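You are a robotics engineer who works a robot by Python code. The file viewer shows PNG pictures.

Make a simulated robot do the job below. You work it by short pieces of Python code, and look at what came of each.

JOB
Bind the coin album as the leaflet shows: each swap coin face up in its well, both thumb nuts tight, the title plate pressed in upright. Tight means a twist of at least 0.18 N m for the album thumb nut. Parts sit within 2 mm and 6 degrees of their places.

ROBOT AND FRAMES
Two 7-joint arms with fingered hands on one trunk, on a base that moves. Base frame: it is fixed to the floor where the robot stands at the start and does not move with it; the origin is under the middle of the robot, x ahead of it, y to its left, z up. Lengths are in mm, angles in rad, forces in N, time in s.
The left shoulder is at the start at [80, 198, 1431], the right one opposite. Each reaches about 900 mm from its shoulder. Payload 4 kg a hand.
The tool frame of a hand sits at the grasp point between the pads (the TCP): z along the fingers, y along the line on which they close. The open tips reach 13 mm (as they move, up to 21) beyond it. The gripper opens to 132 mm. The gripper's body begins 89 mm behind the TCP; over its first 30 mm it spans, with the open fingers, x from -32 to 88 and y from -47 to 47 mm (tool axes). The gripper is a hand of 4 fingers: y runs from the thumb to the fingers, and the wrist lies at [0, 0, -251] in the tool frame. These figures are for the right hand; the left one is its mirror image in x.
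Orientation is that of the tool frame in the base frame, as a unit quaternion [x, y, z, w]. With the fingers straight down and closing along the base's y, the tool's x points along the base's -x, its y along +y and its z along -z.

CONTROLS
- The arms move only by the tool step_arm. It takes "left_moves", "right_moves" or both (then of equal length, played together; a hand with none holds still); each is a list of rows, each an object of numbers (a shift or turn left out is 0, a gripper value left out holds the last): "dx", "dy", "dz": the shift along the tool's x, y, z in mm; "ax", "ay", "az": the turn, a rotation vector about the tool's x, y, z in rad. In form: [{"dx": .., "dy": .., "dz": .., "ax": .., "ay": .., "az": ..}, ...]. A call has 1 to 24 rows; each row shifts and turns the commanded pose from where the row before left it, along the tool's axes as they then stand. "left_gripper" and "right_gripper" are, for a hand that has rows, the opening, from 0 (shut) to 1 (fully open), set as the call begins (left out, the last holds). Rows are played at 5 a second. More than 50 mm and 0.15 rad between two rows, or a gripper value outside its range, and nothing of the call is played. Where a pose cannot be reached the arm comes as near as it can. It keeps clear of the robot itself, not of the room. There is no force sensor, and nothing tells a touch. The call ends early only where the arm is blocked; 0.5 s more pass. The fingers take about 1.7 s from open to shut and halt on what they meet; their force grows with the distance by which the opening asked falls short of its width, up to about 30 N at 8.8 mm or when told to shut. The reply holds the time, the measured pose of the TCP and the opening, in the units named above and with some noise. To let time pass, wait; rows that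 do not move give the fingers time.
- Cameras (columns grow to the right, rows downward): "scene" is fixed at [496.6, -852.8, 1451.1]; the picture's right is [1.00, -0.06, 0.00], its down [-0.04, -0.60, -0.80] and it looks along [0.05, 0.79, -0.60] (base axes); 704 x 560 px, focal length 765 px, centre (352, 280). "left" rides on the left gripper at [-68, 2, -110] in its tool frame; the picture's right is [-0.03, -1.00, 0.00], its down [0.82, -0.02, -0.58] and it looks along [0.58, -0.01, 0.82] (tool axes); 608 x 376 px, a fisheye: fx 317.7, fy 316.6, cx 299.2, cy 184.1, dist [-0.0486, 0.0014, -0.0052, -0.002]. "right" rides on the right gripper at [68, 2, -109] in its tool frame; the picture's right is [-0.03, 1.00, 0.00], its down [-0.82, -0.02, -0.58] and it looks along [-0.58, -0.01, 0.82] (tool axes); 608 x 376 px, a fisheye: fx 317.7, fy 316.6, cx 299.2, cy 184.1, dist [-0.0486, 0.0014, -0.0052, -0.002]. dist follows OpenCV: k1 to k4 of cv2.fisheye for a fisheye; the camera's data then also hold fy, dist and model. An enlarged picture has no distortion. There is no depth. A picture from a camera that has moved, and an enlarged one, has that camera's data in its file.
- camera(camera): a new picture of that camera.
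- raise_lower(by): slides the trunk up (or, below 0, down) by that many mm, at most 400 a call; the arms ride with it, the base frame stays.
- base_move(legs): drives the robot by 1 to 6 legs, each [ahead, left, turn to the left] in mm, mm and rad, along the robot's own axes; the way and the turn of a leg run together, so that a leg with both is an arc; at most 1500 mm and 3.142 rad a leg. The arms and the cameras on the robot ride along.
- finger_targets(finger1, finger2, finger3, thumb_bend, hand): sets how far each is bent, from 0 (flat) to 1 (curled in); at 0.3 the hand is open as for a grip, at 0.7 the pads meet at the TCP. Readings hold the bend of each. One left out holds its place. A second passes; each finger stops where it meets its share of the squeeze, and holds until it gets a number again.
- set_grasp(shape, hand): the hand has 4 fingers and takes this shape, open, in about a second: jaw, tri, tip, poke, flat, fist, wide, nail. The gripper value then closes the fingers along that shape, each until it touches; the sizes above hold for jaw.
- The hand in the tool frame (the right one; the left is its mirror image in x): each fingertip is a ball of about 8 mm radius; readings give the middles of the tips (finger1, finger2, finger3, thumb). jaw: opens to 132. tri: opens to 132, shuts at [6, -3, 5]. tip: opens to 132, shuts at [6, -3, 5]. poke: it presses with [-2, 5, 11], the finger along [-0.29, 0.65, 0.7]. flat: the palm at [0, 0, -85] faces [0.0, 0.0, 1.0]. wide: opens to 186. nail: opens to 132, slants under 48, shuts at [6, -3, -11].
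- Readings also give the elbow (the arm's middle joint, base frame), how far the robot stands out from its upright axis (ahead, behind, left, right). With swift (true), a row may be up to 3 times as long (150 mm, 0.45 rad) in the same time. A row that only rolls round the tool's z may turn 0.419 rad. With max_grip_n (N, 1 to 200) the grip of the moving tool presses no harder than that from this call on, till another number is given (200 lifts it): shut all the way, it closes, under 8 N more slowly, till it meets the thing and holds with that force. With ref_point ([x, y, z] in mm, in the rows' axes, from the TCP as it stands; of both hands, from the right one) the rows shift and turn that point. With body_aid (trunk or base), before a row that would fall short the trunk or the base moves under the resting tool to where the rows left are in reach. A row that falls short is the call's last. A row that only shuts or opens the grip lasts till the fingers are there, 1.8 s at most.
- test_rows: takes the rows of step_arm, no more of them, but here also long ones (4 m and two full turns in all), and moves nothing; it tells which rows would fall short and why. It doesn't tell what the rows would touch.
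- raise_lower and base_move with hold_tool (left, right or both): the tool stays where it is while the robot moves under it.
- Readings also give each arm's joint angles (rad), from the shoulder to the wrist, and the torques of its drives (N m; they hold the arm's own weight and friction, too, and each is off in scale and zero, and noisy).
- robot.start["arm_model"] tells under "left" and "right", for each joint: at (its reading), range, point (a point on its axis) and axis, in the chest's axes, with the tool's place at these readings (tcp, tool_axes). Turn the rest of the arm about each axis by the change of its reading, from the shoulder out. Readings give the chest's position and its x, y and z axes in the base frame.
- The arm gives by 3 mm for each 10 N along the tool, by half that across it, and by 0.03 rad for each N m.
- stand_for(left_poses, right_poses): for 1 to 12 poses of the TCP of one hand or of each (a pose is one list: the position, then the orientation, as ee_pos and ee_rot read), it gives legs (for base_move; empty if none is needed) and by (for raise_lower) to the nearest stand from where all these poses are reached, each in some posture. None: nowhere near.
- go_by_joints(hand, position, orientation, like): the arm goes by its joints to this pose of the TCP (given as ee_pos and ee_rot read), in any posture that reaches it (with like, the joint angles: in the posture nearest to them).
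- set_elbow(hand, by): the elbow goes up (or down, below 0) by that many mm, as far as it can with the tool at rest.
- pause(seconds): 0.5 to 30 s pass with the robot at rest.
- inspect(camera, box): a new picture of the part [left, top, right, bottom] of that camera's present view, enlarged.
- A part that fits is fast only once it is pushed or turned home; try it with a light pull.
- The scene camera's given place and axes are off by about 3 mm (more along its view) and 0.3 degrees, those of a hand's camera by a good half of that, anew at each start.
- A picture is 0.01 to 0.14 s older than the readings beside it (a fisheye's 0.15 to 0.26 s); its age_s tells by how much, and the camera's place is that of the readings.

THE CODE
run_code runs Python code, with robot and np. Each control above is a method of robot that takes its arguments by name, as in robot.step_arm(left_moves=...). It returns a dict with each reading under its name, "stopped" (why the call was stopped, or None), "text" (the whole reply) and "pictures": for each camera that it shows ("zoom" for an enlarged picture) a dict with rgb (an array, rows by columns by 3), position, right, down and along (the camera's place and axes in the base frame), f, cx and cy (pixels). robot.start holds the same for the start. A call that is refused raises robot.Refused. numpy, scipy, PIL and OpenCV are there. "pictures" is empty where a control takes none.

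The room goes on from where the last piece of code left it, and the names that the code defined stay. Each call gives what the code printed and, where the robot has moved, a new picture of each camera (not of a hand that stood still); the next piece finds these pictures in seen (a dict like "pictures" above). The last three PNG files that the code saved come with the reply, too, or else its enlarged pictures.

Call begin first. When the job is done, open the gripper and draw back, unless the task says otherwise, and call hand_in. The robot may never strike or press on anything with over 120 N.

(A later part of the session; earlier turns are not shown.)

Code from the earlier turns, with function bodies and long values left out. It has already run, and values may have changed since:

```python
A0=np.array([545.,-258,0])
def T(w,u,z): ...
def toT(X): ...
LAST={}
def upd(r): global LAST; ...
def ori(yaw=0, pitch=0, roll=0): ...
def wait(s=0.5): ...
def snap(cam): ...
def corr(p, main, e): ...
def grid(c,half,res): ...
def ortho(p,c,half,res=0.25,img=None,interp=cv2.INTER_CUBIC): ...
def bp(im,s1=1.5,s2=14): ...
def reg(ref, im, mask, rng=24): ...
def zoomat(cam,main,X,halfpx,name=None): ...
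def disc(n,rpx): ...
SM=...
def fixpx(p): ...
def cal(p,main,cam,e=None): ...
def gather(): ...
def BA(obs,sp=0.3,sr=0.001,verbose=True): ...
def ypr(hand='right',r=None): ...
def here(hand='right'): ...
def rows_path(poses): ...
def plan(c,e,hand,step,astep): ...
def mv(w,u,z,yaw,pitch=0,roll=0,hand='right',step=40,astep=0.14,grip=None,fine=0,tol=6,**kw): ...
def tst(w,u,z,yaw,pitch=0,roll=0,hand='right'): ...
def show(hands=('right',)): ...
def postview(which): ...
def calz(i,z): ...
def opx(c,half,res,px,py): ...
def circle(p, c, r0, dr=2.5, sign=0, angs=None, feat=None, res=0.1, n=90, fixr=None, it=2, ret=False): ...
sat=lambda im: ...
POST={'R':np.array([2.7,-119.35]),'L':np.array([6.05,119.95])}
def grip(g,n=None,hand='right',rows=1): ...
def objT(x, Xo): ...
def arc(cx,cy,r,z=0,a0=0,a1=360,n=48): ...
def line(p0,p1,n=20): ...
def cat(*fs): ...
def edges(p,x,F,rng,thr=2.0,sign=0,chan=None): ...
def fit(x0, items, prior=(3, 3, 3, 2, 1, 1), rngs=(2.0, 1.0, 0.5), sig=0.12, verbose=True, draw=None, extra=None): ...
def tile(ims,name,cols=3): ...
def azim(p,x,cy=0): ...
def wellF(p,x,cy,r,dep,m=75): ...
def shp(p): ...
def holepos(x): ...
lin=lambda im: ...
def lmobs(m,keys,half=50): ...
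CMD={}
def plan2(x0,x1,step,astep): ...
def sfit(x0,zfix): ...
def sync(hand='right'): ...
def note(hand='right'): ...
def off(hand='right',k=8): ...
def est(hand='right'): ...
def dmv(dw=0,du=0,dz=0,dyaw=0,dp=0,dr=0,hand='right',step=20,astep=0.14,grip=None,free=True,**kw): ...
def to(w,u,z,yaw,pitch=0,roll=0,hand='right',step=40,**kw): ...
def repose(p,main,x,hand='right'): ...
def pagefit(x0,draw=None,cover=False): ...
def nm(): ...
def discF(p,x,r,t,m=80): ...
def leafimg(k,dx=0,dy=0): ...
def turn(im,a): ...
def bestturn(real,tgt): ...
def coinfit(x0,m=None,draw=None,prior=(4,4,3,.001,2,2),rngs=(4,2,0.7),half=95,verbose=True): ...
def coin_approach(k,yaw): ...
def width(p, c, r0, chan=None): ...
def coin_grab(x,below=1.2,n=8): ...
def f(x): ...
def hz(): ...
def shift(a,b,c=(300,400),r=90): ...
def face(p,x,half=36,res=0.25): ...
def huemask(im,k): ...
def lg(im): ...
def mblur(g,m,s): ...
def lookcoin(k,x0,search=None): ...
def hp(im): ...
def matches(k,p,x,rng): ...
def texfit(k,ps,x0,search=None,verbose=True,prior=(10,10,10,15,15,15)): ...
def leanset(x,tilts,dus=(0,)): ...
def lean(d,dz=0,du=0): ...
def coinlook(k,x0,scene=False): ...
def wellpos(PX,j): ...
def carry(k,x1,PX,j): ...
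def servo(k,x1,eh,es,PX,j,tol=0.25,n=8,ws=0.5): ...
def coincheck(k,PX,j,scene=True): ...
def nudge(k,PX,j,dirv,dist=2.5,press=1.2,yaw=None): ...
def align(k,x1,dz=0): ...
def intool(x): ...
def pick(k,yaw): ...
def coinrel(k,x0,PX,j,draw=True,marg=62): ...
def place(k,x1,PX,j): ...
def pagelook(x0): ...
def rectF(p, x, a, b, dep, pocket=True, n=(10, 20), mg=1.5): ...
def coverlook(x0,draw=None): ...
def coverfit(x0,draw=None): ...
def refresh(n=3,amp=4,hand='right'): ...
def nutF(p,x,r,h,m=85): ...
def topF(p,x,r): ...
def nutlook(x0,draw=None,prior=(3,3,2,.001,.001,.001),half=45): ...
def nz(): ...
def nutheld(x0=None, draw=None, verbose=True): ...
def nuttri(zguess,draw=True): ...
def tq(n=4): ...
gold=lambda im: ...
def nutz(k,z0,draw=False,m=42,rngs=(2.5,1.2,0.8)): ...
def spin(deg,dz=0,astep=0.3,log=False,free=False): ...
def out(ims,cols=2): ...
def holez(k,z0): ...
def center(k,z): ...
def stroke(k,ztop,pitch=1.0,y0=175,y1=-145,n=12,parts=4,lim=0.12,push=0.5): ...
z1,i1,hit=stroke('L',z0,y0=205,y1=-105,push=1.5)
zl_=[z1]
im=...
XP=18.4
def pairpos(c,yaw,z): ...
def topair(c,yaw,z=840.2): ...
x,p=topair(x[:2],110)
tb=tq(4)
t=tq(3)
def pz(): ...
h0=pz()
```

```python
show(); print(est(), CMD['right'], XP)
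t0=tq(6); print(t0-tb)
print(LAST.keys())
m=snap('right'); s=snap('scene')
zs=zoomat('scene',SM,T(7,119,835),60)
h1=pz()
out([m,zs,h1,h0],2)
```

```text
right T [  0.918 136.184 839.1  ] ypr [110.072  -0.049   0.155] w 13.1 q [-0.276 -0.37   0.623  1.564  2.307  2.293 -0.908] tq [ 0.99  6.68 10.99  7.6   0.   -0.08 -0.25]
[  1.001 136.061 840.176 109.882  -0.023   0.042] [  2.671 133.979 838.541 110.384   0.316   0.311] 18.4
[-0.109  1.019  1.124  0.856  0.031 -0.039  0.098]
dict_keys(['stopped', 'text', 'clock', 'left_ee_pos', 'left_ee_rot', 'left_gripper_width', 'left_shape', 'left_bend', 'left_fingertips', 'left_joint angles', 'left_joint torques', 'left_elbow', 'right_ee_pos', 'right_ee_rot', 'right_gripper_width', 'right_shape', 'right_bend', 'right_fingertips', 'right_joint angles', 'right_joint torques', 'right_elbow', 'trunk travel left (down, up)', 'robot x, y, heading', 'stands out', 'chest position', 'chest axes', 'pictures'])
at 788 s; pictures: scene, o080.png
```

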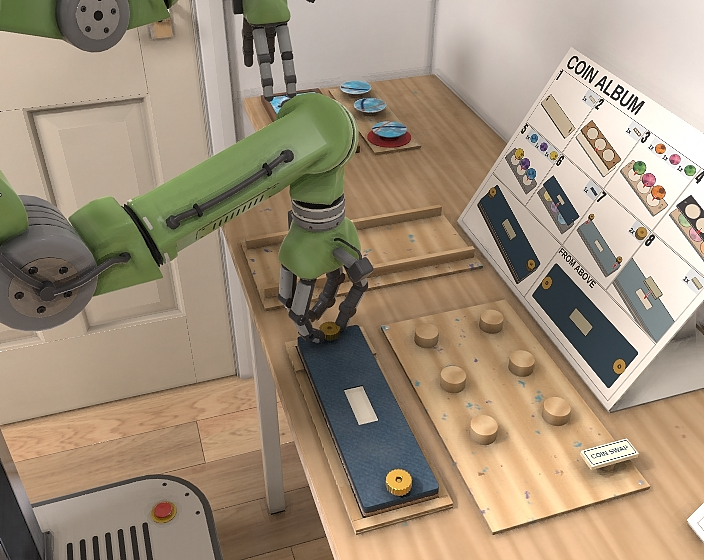

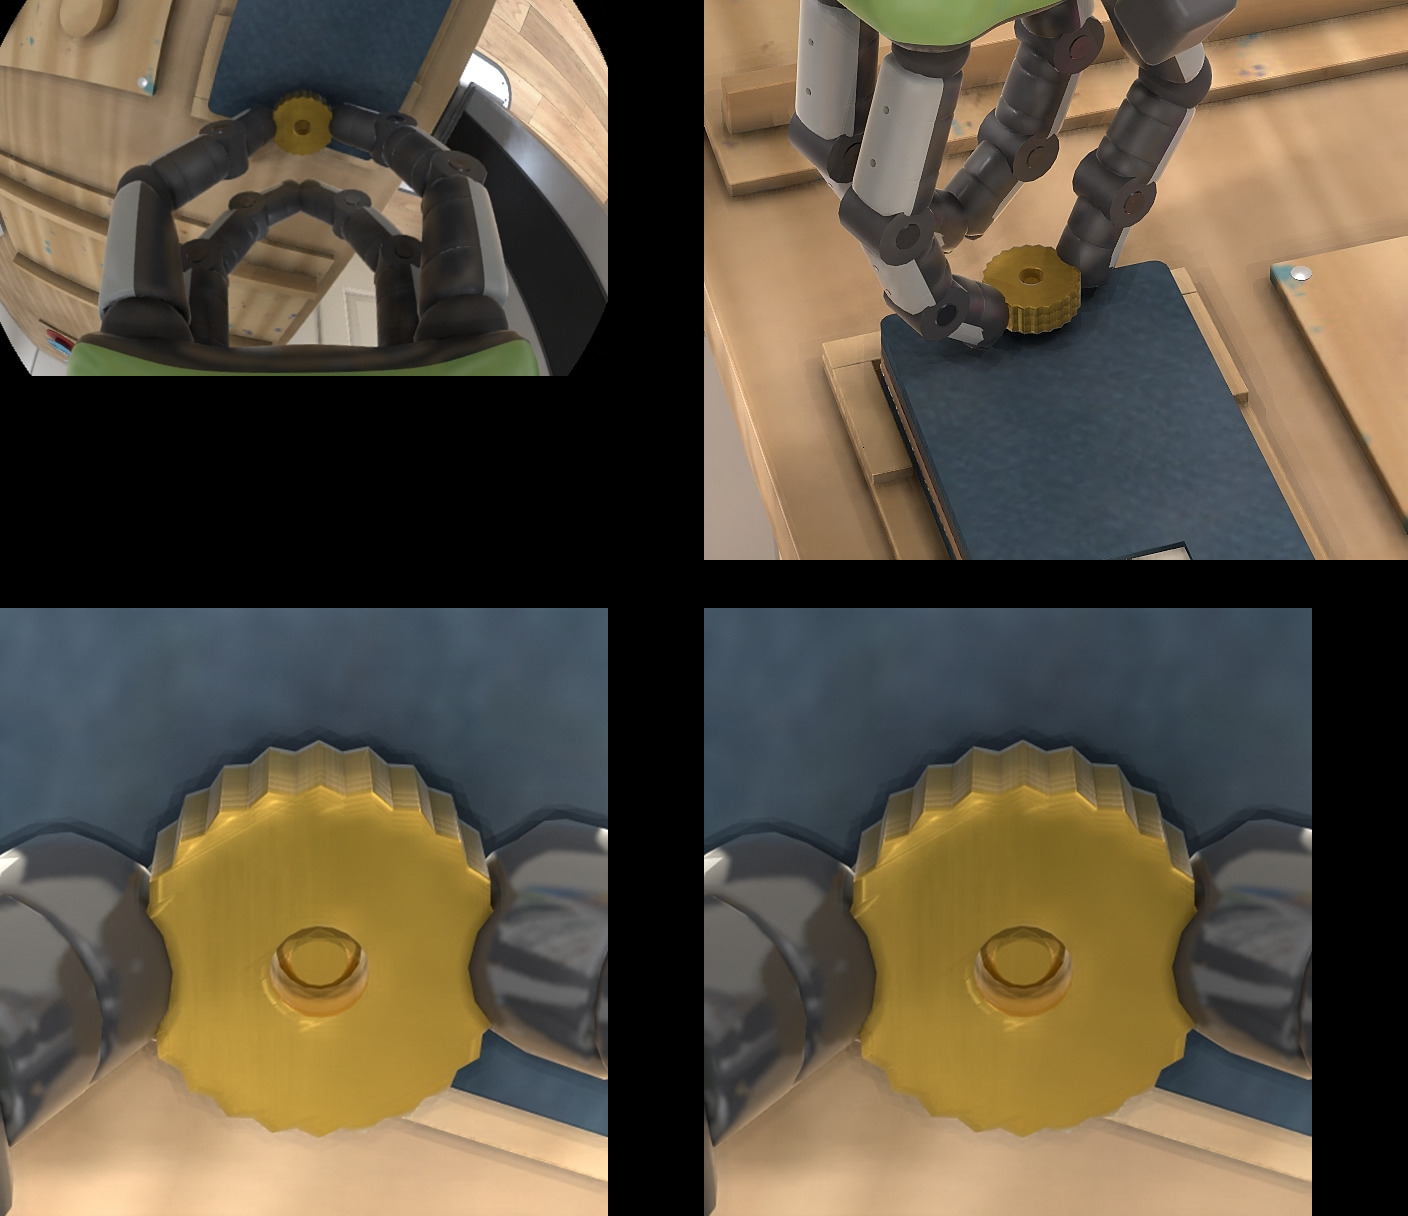

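```python
from scipy.spatial.transform import Rotation as Rot
AM=robot.start['arm_model']['right']
print(type(AM), AM if not isinstance(AM,dict) else {k:(v if k in('tcp','tool_axes') else str(v)[:300]) for k,v in AM.items()})
print(LAST['chest position'],LAST['chest axes'])
dmv(0,0,-0.8,free=False); t1=tq(5); print(t1-tb)
def orbit(d,dz=0):
    y=est()[3]; dd=pairpos((0,0),y+d,0)-pairpos((0,0),y,0)
    return dmv(dd[0],dd[1],dz,d,free=False,astep=0.06)
ims=[pz()]
for i in range(3):
    orbit(-4); t=tq(4); print('yaw',ypr('right')[0].round(1),(t-tb).round(2),np.round(LAST['right_fingertips'],1)[[0,3]].ravel() if not isinstance(LAST['right_fingertips'],dict) else LAST['right_fingertips']); ims.append(pz())
out(ims,2)
```

```text
<class 'dict'> {'at': '[0.25307, -0.70354, 1.1952, 1.47288, 2.09544, 2.57803, 0.27157]', 'range': '[[-1.8675, 1.8675], [-1.15192, 2.16421], [-0.45379, 1.65806], [0.03491, 2.56563], [-2.86234, 2.86234], [-2.86234, 2.86234], [-3.00197, 3.00197]]', 'point': '[[78.3, -197.0, 100.3], [78.4, -197.0, 0.3], [-26.6, -169.8, -127.9], [81.0, -197.7, -258.8], [181.7, -223.7, -254.5], [367.1, -271.7, -174.7], [367.2, -271.7, -244.7]]', 'axis': '[[0.0011, -0.0004, -1.0], [-0.2504, -0.9682, 0.0001], [-0.2504, -0.9682, 0.0001], [-0.2504, -0.9682, 0.0001], [0.8936, -0.2311, 0.3848], [0.8347, 0.2321, -0.4993], [0.0011, -0.0004, -1.0]]', 'slides': '[False, False, False, False, False, False, False]', 'tcp': [367.4, -271.8, -426.0], 'tool_axes': [[-1.0, -0.0001, -0.0011], [-0.0001, 1.0, -0.0004], [0.0011, -0.0004, -1.0]]}
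[108.3, -118.2, 1361.4] [[0.9662, 0.2578, -0.0016], [-0.2578, 0.9662, -0.0004], [0.0015, 0.0008, 1.0]]
[ 0.29   1.164  1.197  0.972 -0.309 -0.301  0.08 ]
yaw 106.5 [ 0.05  1.12  1.06  0.73 -0.14 -0.08  0.16] [ 17.6  17.6   4.9  19.2 -16.9   3.8]
yaw 102.4 [ 0.46  0.21  0.47  0.34 -0.32  0.06  0.15] [ 17.6  17.6   4.9  19.2 -16.9   3.8]
yaw 98.2 [ 0.36  0.34  0.41  0.41 -0.29  0.1   0.19] [ 17.6  17.6   4.9  19.2 -16.9   3.8]
at 800 s; pictures: scene, right, o081.png
```

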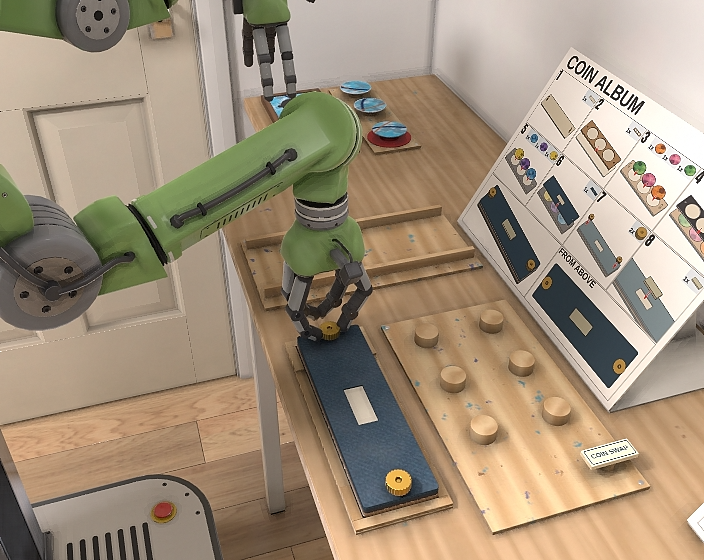

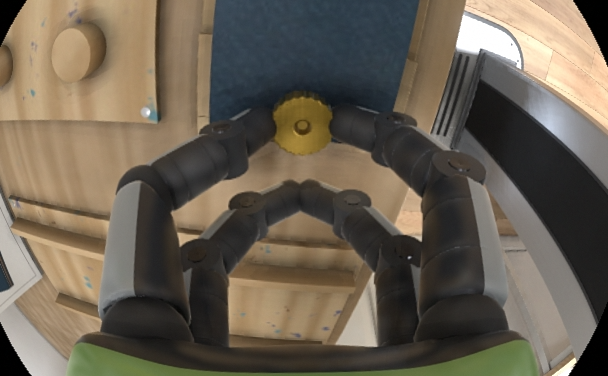

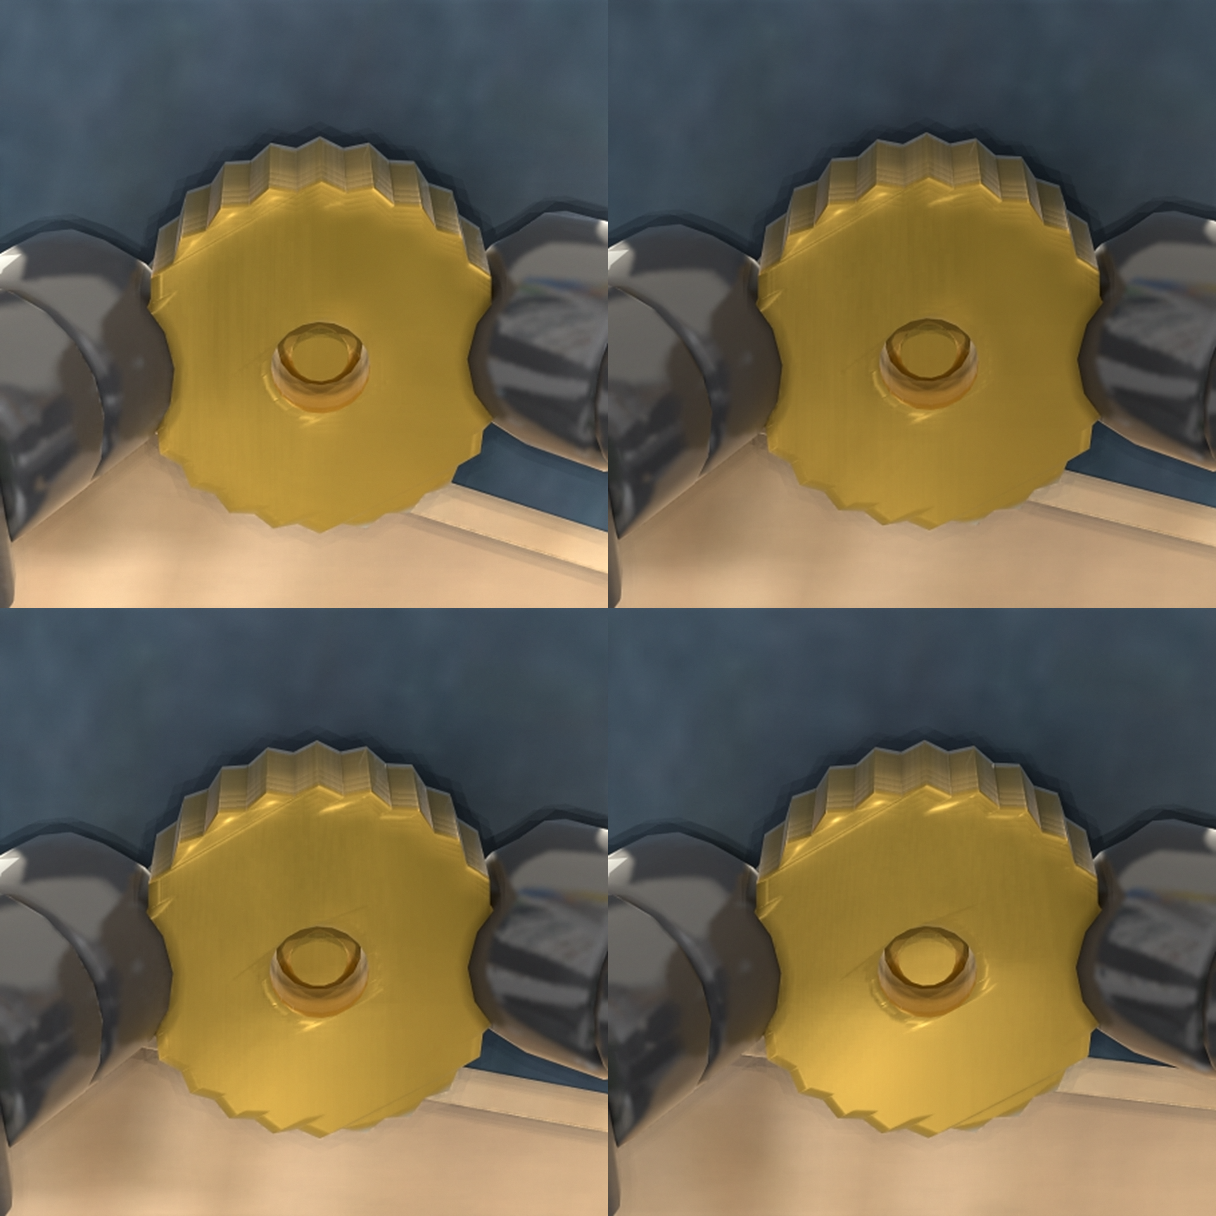

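```python
AT=np.array(AM['at']);PT=np.array(AM['point']);AX=np.array(AM['axis'])
def jac(q,ptool=(XP,0,0)):
    Rm=np.eye(3);t=np.zeros(3);ps=[];as_=[]
    for i in range(7):
        p=Rm@PT[i]+t;a=Rm@AX[i];ps.append(p);as_.append(a)
        Ri=Rot.from_rotvec(a*(q[i]-AT[i])).as_matrix(); Rm=Ri@Rm; t=Ri@(t-p)+p
    Rt=Rm@np.array(AM['tool_axes']).T; pt=Rm@np.array(AM['tcp'])+t+Rt@np.array(ptool,float)
    J=np.array([np.r_[Rt.T@np.cross(as_[i],(pt-ps[i])/1000),Rt.T@as_[i]] for i in range(7)])
    return J   # tau = J @ [F,M] in tool axes (exerted by the hand)
def wrench(dt,ptool=(XP,0,0)):
    J=jac(np.array(LAST['right_joint angles']),ptool)
    sg=np.array([.3,.4,.4,.3,.12,.12,.02]); pr=np.array([30,30,30,.1,.1,1.0])
    A=np.vstack([J/sg[:,None],np.diag(1/pr)]); b=np.r_[dt/sg,np.zeros(6)]
    return np.linalg.lstsq(A,b,rcond=None)[0]
print(jac(np.array(LAST['right_joint angles'])).round(3))
print(wrench(t-tb).round(2))
ims=[]
for i in range(4):
    orbit(-4); t=tq(4); print('yaw',ypr('right')[0].round(1),(t-tb).round(2),'W',wrench(t-tb).round(2)); ims.append(pz())
    if wrench(t-tb)[5]>0.33: break
out(ims,2)
```

```text
[[ 0.321 -0.025 -0.002  0.005 -0.004  1.   ]
 [-0.07  -0.515 -0.323  0.991 -0.131 -0.005]
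 [-0.049 -0.359 -0.379  0.991 -0.131 -0.005]
 [-0.029 -0.207 -0.302  0.991 -0.131 -0.005]
 [-0.241  0.028  0.018 -0.128 -0.959 -0.254]
 [-0.142  0.174  0.01  -0.654 -0.567  0.5  ]
 [ 0.     0.018 -0.     0.    -0.     1.   ]]
[ 0.81  0.77 -2.09 -0.01  0.01  0.18]
yaw 94.5 [ 0.71  0.39  0.29  0.27 -0.48 -0.02  0.2 ] W [ 1.65  0.42 -1.73 -0.01  0.    0.2 ]
yaw 90.0 [ 0.65  0.41  0.29  0.38 -0.47  0.    0.21] W [ 1.61  0.39 -1.97 -0.01  0.01  0.21]
yaw 85.8 [-0.75  1.68  1.25  1.01  0.56  0.28  0.03] W [-2.81 -0.29 -2.62 -0.01 -0.    0.04]
yaw 82.1 [-1.2   3.    1.92  1.52  1.    0.37  0.12] W [-5.35 -1.27 -2.86 -0.02 -0.01  0.15]
at 812 s; pictures: scene, right, o082.png
```

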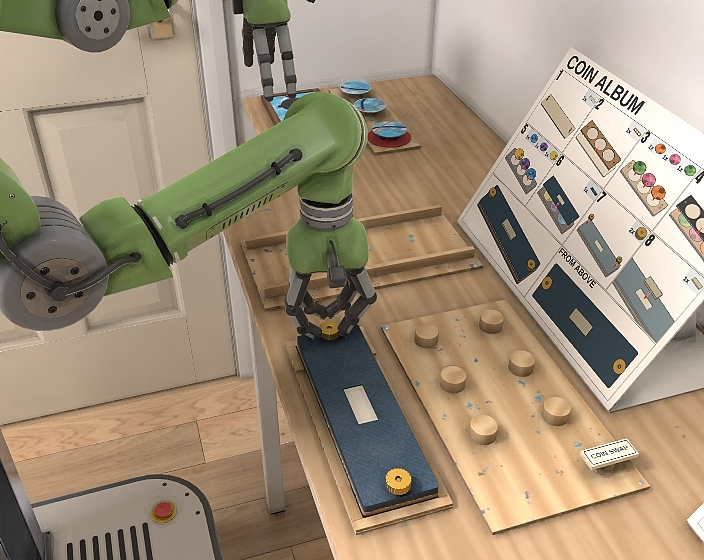

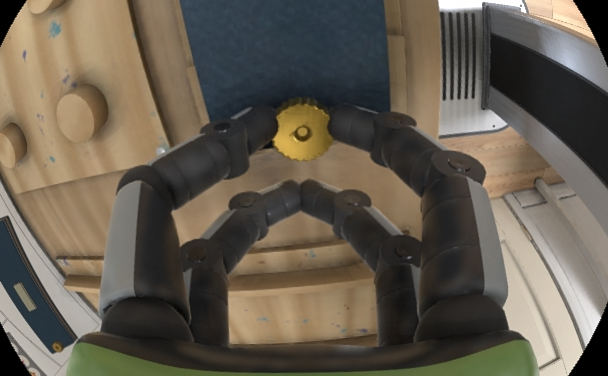

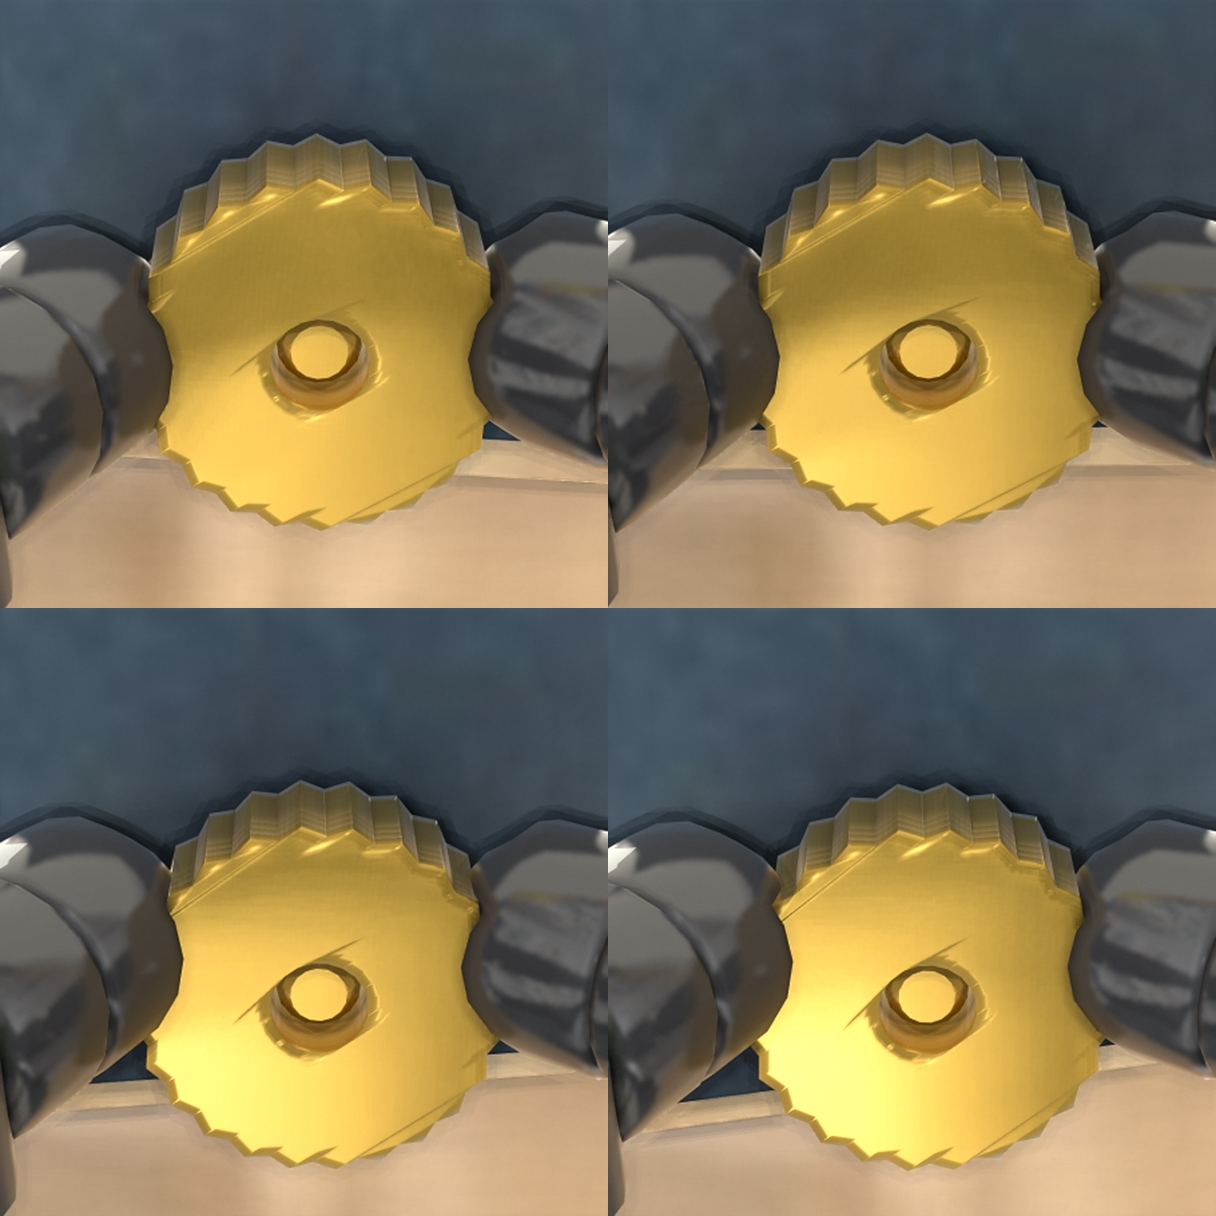

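```python
grip(44/132); wait(1); t=tq(8); print('open',t.round(2),(t-tb).round(2))
dmv(0,0,857-est()[2],step=8)
res=[]
for d in (-4,-4,-4,4,4,4,-4,-4):
    orbit(d); t=tq(6); print(d,'yaw',ypr('right')[0].round(1),t.round(2),(t-tb)[6].round(3))
x,p=nutlook([7.4,119,837.2],prior=(3,3,.3,.001,.001,.001),half=50)
out([p])
```

```text
open [ 0.99  6.04  9.74  6.62 -0.06 -0.05 -0.3 ] [ 0.01  0.49 -0.08  0.02 -0.01  0.01 -0.  ]
-4 yaw 78.0 [ 0.88  6.09 10.05  6.49 -0.06 -0.02 -0.32] -0.018
-4 yaw 74.0 [ 0.95  6.11 10.01  6.47 -0.06 -0.02 -0.29] 0.01
-4 yaw 69.9 [ 1.02  6.13  9.95  6.44 -0.08 -0.05 -0.3 ] -0.003
4 yaw 73.9 [ 1.01  6.09  9.87  6.53 -0.07 -0.04 -0.31] -0.005
4 yaw 77.8 [ 1.02  6.06 10.02  6.57 -0.07 -0.02 -0.28] 0.017
4 yaw 81.7 [ 0.9   5.98  9.92  6.48 -0.04 -0.04 -0.3 ] 0.002
-4 yaw 77.8 [ 1.09  6.17 10.02  6.47 -0.07 -0.02 -0.31] -0.008
-4 yaw 74.2 [ 0.88  6.21  9.91  6.55 -0.08 -0.05 -0.3 ] -0.002
nut [  6.177 119.673 838.23 ] in tool [17.94   1.092 18.833]
at 851 s; pictures: scene, right, o083.png
```

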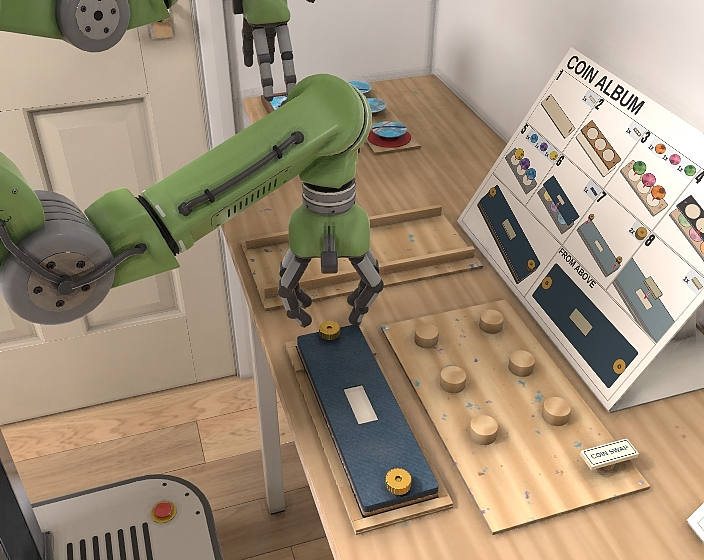

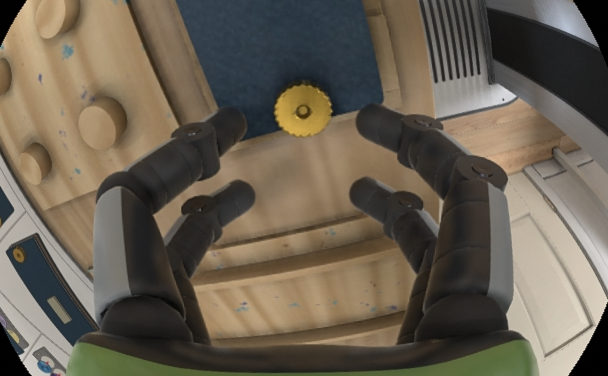

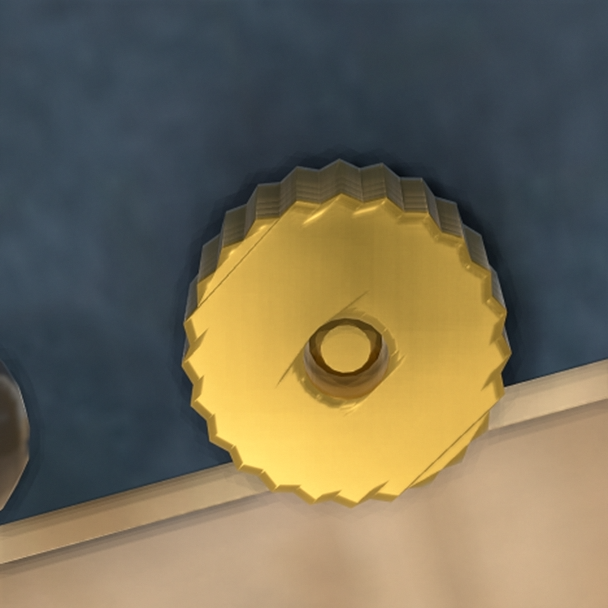

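```python
LC=(6.3,119.7)
x,p=topair(LC,130,z=839.6)
tb=tq(6)
def tips(): return np.round(np.array(LAST['right_fingertips']),1).tolist()
grip(0,200); wait(1); print('jaw 200',tips(),LAST['right_bend'],wrench(tq(4)-tb).round(2)); a=pz()
r=upd(robot.finger_targets(finger1=1.0,thumb_bend=1.0,hand='right')); wait(1); print('targets',tips(),LAST['right_bend'],wrench(tq(4)-tb).round(2)); b=pz()
print(r['text'][:300])
out([a,b])
```

```text
nut [  7.023 119.673 838.002] in tool [18.959 -0.248  1.575]
nut [  6.846 120.023 838.223] in tool [18.185 -0.121  1.126]
jaw 200 [[18.6, 17.2, 4.1], [-18.5, 4.0, 4.5], [-18.0, -5.1, 3.2], [17.9, -17.3, 3.6]] [0.65, 0.72, 0.72, 0.63] [-0.32 -0.43 -2.11 -0.01  0.01  0.08]
targets [[18.0, 19.6, 6.0], [-18.5, 4.0, 4.5], [-18.0, -5.1, 3.2], [18.5, -13.9, 7.6]] [0.62, 0.72, 0.72, 0.69] [ 0.05  2.97  2.92 -0.02  0.02  0.02]
clock: 864.5
left_ee_pos: [446.3, 357.7, 962.7]
left_ee_rot: [-0.125, 0.992, 0.0, 0.004]
left_gripper_width: 132.0
left_shape: jaw
left_bend: [0.3, 0.3, 0.3, 0.3]
left_fingertips: [[-18.0, 73.7, 4.9], [18.6, 74.1, 4.8], [18.1, -74.6, 4.7], [-17.5, -74.0, 4.8]]
left_joint angles: [0.445, -0.298, 1.27
at 868 s; pictures: scene, right, o084.png
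```

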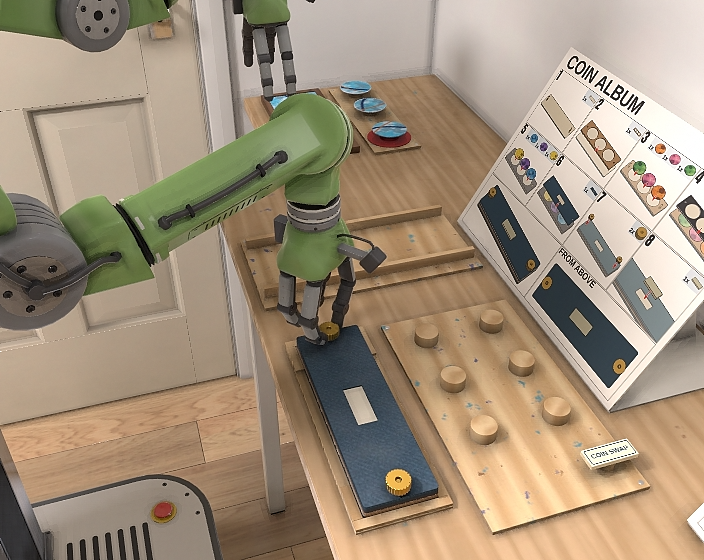

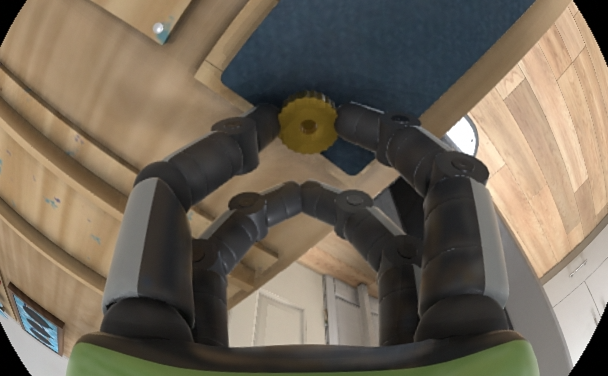

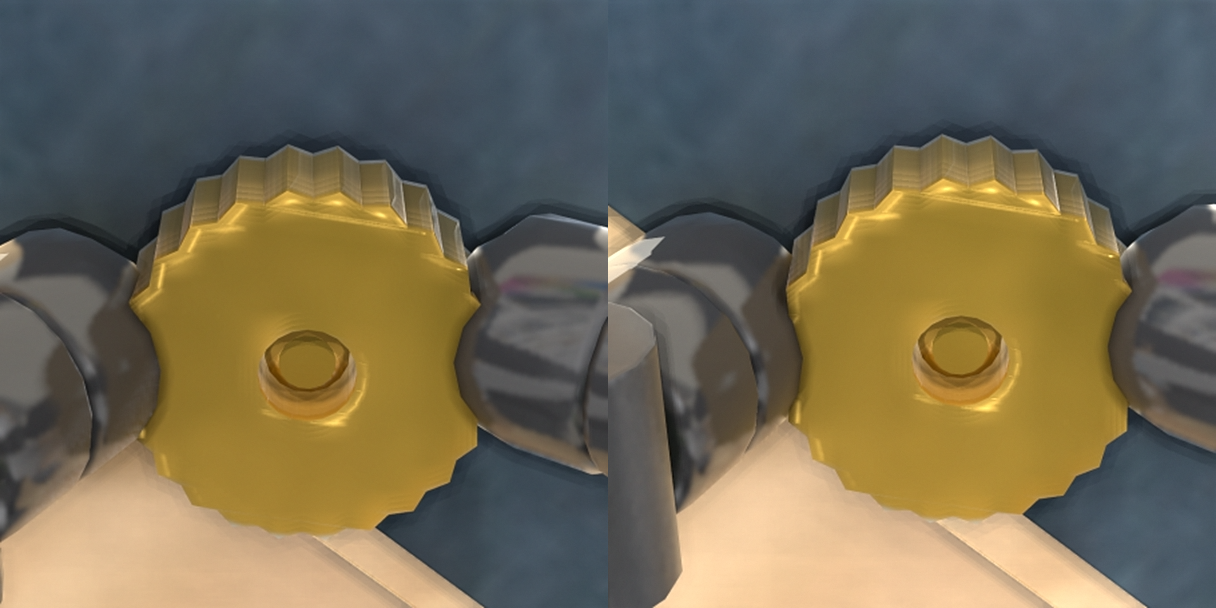

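```python
def orbit2(d,pt,dt=(0,0,0)):
    y=est()[3]
    f=lambda yy: toT(A0+ori(yy,0,0).apply([pt[0],pt[1],0]))
    dd=f(y)-f(y+d)+ (toT(A0+ori(y,0,0).apply(dt))-toT(A0))
    return dmv(dd[0],dd[1],dd[2],d,free=False,astep=0.06)
print(toT(A0))
pt=(18.2,2.8,6.5)
orbit2(0,pt,(0,-1.0,0)); W=wrench(tq(4)-tb,pt); print(W.round(2))
ims=[pz()]; best=0
for i in range(9):
    orbit2(-3,pt,(np.clip(-0.12*W[0],-.5,.5),np.clip(-0.12*W[1],-.5,.5),0)); t=tq(5); W=wrench(t-tb,pt); print('yaw',ypr('right')[0].round(1),(t-tb).round(2),'W',W.round(2),tips()[0],tips()[3]); ims.append(pz())
    if W[5]>0.30 or W[5]<best-0.07: break
    best=max(best,W[5])
out([i['rgb'][100:560,100:560] for i in ims],4)
```

```text
[0. 0. 0.]
[-0.04  1.35  2.81 -0.02  0.    0.02]
yaw 127.1 [ 0.   -1.53 -1.48 -1.26  0.06  0.38  0.11] W [-0.76  1.25  2.64 -0.01 -0.    0.08] [17.9, 21.6, 6.1] [18.0, -13.9, 7.7]
yaw 124.4 [ 0.03 -1.32 -1.6  -1.18 -0.01  0.32  0.16] W [-0.44  0.98  2.87 -0.01  0.01  0.14] [17.9, 21.6, 6.1] [16.5, -14.1, 7.4]
yaw 121.0 [ 0.24 -3.22 -3.86 -3.42  0.06  0.26  0.06] W [ 0.17  0.62  9.84 -0.02 -0.01  0.05] [18.4, 19.2, 3.2] [17.7, -8.8, 12.2]
at 880 s; pictures: scene, right, o085.png
```

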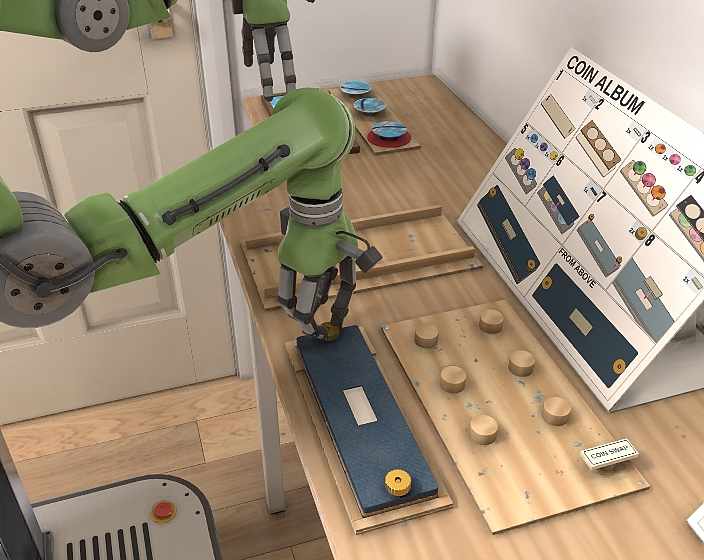

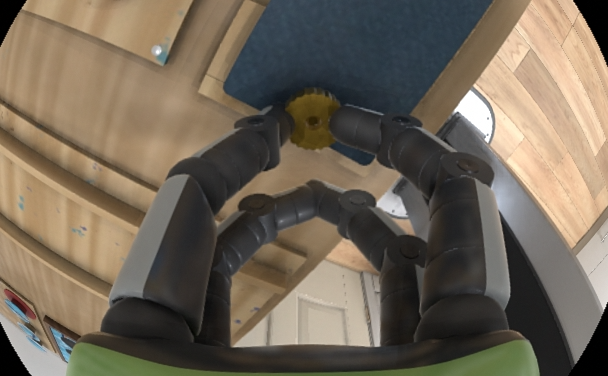

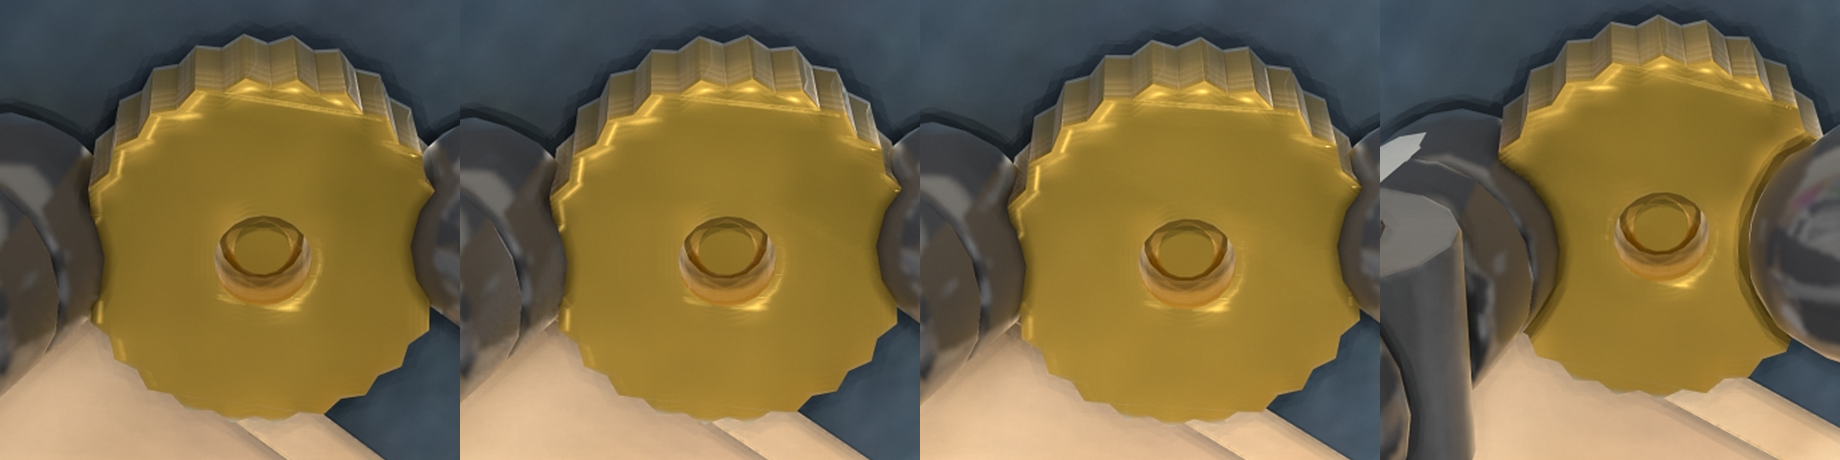

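```python
dmv(0,0,2,free=False)
grip(44/132); wait(); dmv(0,0,865-est()[2],step=8)
for sh in ('tri','tip'):
    upd(robot.set_grasp(shape=sh,hand='right')); print(sh,'open',tips(),LAST['right_bend'])
    grip(38/132); wait(); print(sh,'38',tips(),LAST['right_bend'])
    grip(0,200); wait(); print(sh,'shut',tips(),LAST['right_bend']); ims=ims+[snap('right')] if sh=='tip' else [snap('right')]
grip(38/132)
out(ims)
```

```text
tri open [[18.0, 72.9, 6.1], [-17.8, 73.2, 5.9], [-18.1, -73.0, 5.6], [18.2, -73.2, 5.5]] [0.3, 0.3, 0.31, 0.32]
tri 38 [[17.4, 26.9, 4.8], [-18.5, 26.8, 4.8], [-18.2, -27.2, 5.3], [18.3, -26.6, 5.4]] [0.59, 0.59, 0.59, 0.58]
tri shut [[18.8, 5.4, 5.3], [-17.6, 4.8, 3.9], [-18.9, -4.2, 4.9], [18.3, -3.3, 3.5]] [0.71, 0.71, 0.72, 0.7]
tip open [[17.6, 70.2, 7.0], [-17.6, 71.5, 5.4], [-17.3, -68.1, 7.1], [17.9, -70.7, 6.6]] [0.32, 0.32, 0.34, 0.33]
tip 38 [[18.0, 26.5, 5.9], [-18.1, 27.2, 4.9], [-18.3, -26.0, 5.2], [17.8, -27.0, 4.4]] [0.59, 0.59, 0.59, 0.58]
tip shut [[18.1, 6.5, 5.1], [-17.4, 6.0, 3.9], [-17.8, -3.0, 4.4], [17.6, -2.7, 3.8]] [0.71, 0.71, 0.72, 0.7]
at 897 s; pictures: scene, right, o086.png
```

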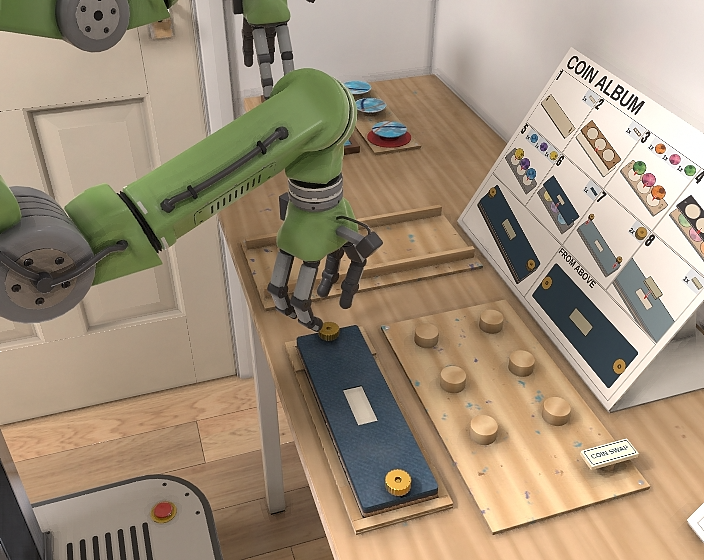

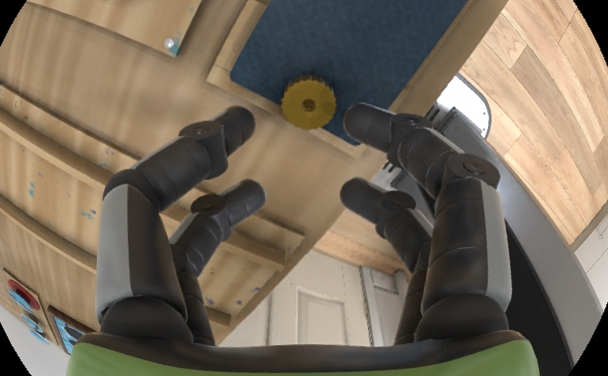

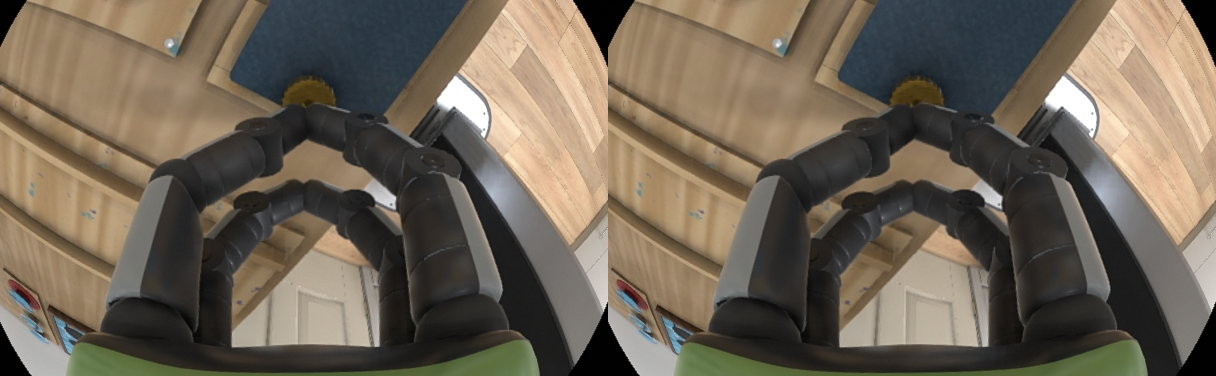

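```python
upd(robot.set_grasp(shape='jaw',hand='right')); grip(38/132)
x,p=topair(LC,125,z=839.0)
tb=tq(8); print(tb.round(2))
grip(0,200); wait(1); W=wrench(tq(4)-tb); print('jaw 200',tips(),W.round(2))
pt=(18.3,0,4.5)
def twist(n,d=-2,lim=0.30,ns=4,fz=1.0):
    global W,ims,LOG
    best=0; ims=[pz()]
    for i in range(n):
        orbit2(d,pt,(np.clip(-0.10*W[0],-.4,.4),np.clip(-0.10*W[1],-.4,.4),np.clip(0.12*(fz-W[2]),-.4,.4))); t_im=LAST['right_joint torques'][6]-tb[6]
        t=tq(ns); W=wrench(t-tb,pt); print('yaw',ypr('right')[0].round(1),'T7 first %.2f mean %.2f'%(t_im,(t-tb)[6]),'W',W.round(2),tips()[0],tips()[3]); ims.append(pz())
        if W[5]>lim or W[5]<best-0.07: break
        best=max(best,W[5])
    out([i['rgb'][100:560,100:560] for i in ims[-12:]],4)
twist(10)
```

```text
nut [  6.237 119.225 837.994] in tool [18.818  0.38   1.046]
[ 1.03  5.02  9.76  6.58 -0.05 -0.04 -0.3 ]
jaw 200 [[18.0, 17.2, 3.1], [-17.6, 2.8, 4.0], [-17.9, -5.8, 4.0], [17.5, -16.9, 3.9]] [-0.5  -0.65 -2.13 -0.    0.01 -0.02]
yaw 123.0 T7 first 0.02 mean 0.00 W [ 1.96 -1.08 -2.11 -0.01  0.01  0.02] [18.0, 17.2, 3.1] [17.5, -16.9, 3.9]
yaw 121.3 T7 first 0.04 mean 0.05 W [ 0.34 -1.42 -0.42 -0.    0.02  0.07] [18.0, 17.2, 3.1] [17.5, -16.9, 3.9]
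yaw 119.4 T7 first 0.08 mean 0.16 W [-0.52  0.46 -1.04 -0.02  0.    0.15] [17.8, 17.1, 4.3] [17.5, -16.9, 3.9]
yaw 117.4 T7 first 0.22 mean 0.20 W [-0.1  -1.34  0.56 -0.    0.    0.23] [18.2, 17.6, 4.2] [17.5, -16.9, 3.9]
yaw 115.3 T7 first 0.22 mean 0.24 W [ 0.24  1.4   0.76 -0.    0.01  0.21] [17.7, 15.8, 4.3] [17.5, -16.9, 3.9]
yaw 113.4 T7 first 0.22 mean 0.20 W [-0.25 -1.43 -1.25 -0.01  0.    0.23] [17.7, 15.8, 4.3] [17.5, -16.9, 3.9]
yaw 111.4 T7 first 0.23 mean 0.21 W [-0.49 -1.78  0.85 -0.01  0.02  0.24] [17.7, 15.8, 4.3] [17.5, -16.9, 3.9]
yaw 109.7 T7 first 0.29 mean 0.26 W [ 0.22  0.5   1.43 -0.01 -0.    0.25] [17.7, 15.8, 4.3] [17.5, -16.9, 3.9]
yaw 107.3 T7 first 0.28 mean 0.24 W [ 1.47 -0.42  1.47 -0.02  0.02  0.25] [17.7, 15.8, 4.3] [17.5, -16.9, 3.9]
yaw 105.4 T7 first 0.26 mean 0.27 W [-0.25  1.03  0.63 -0.01  0.01  0.26] [17.7, 15.8, 4.3] [18.6, -17.2, 3.9]
at 937 s; pictures: scene, right, o087.png
```

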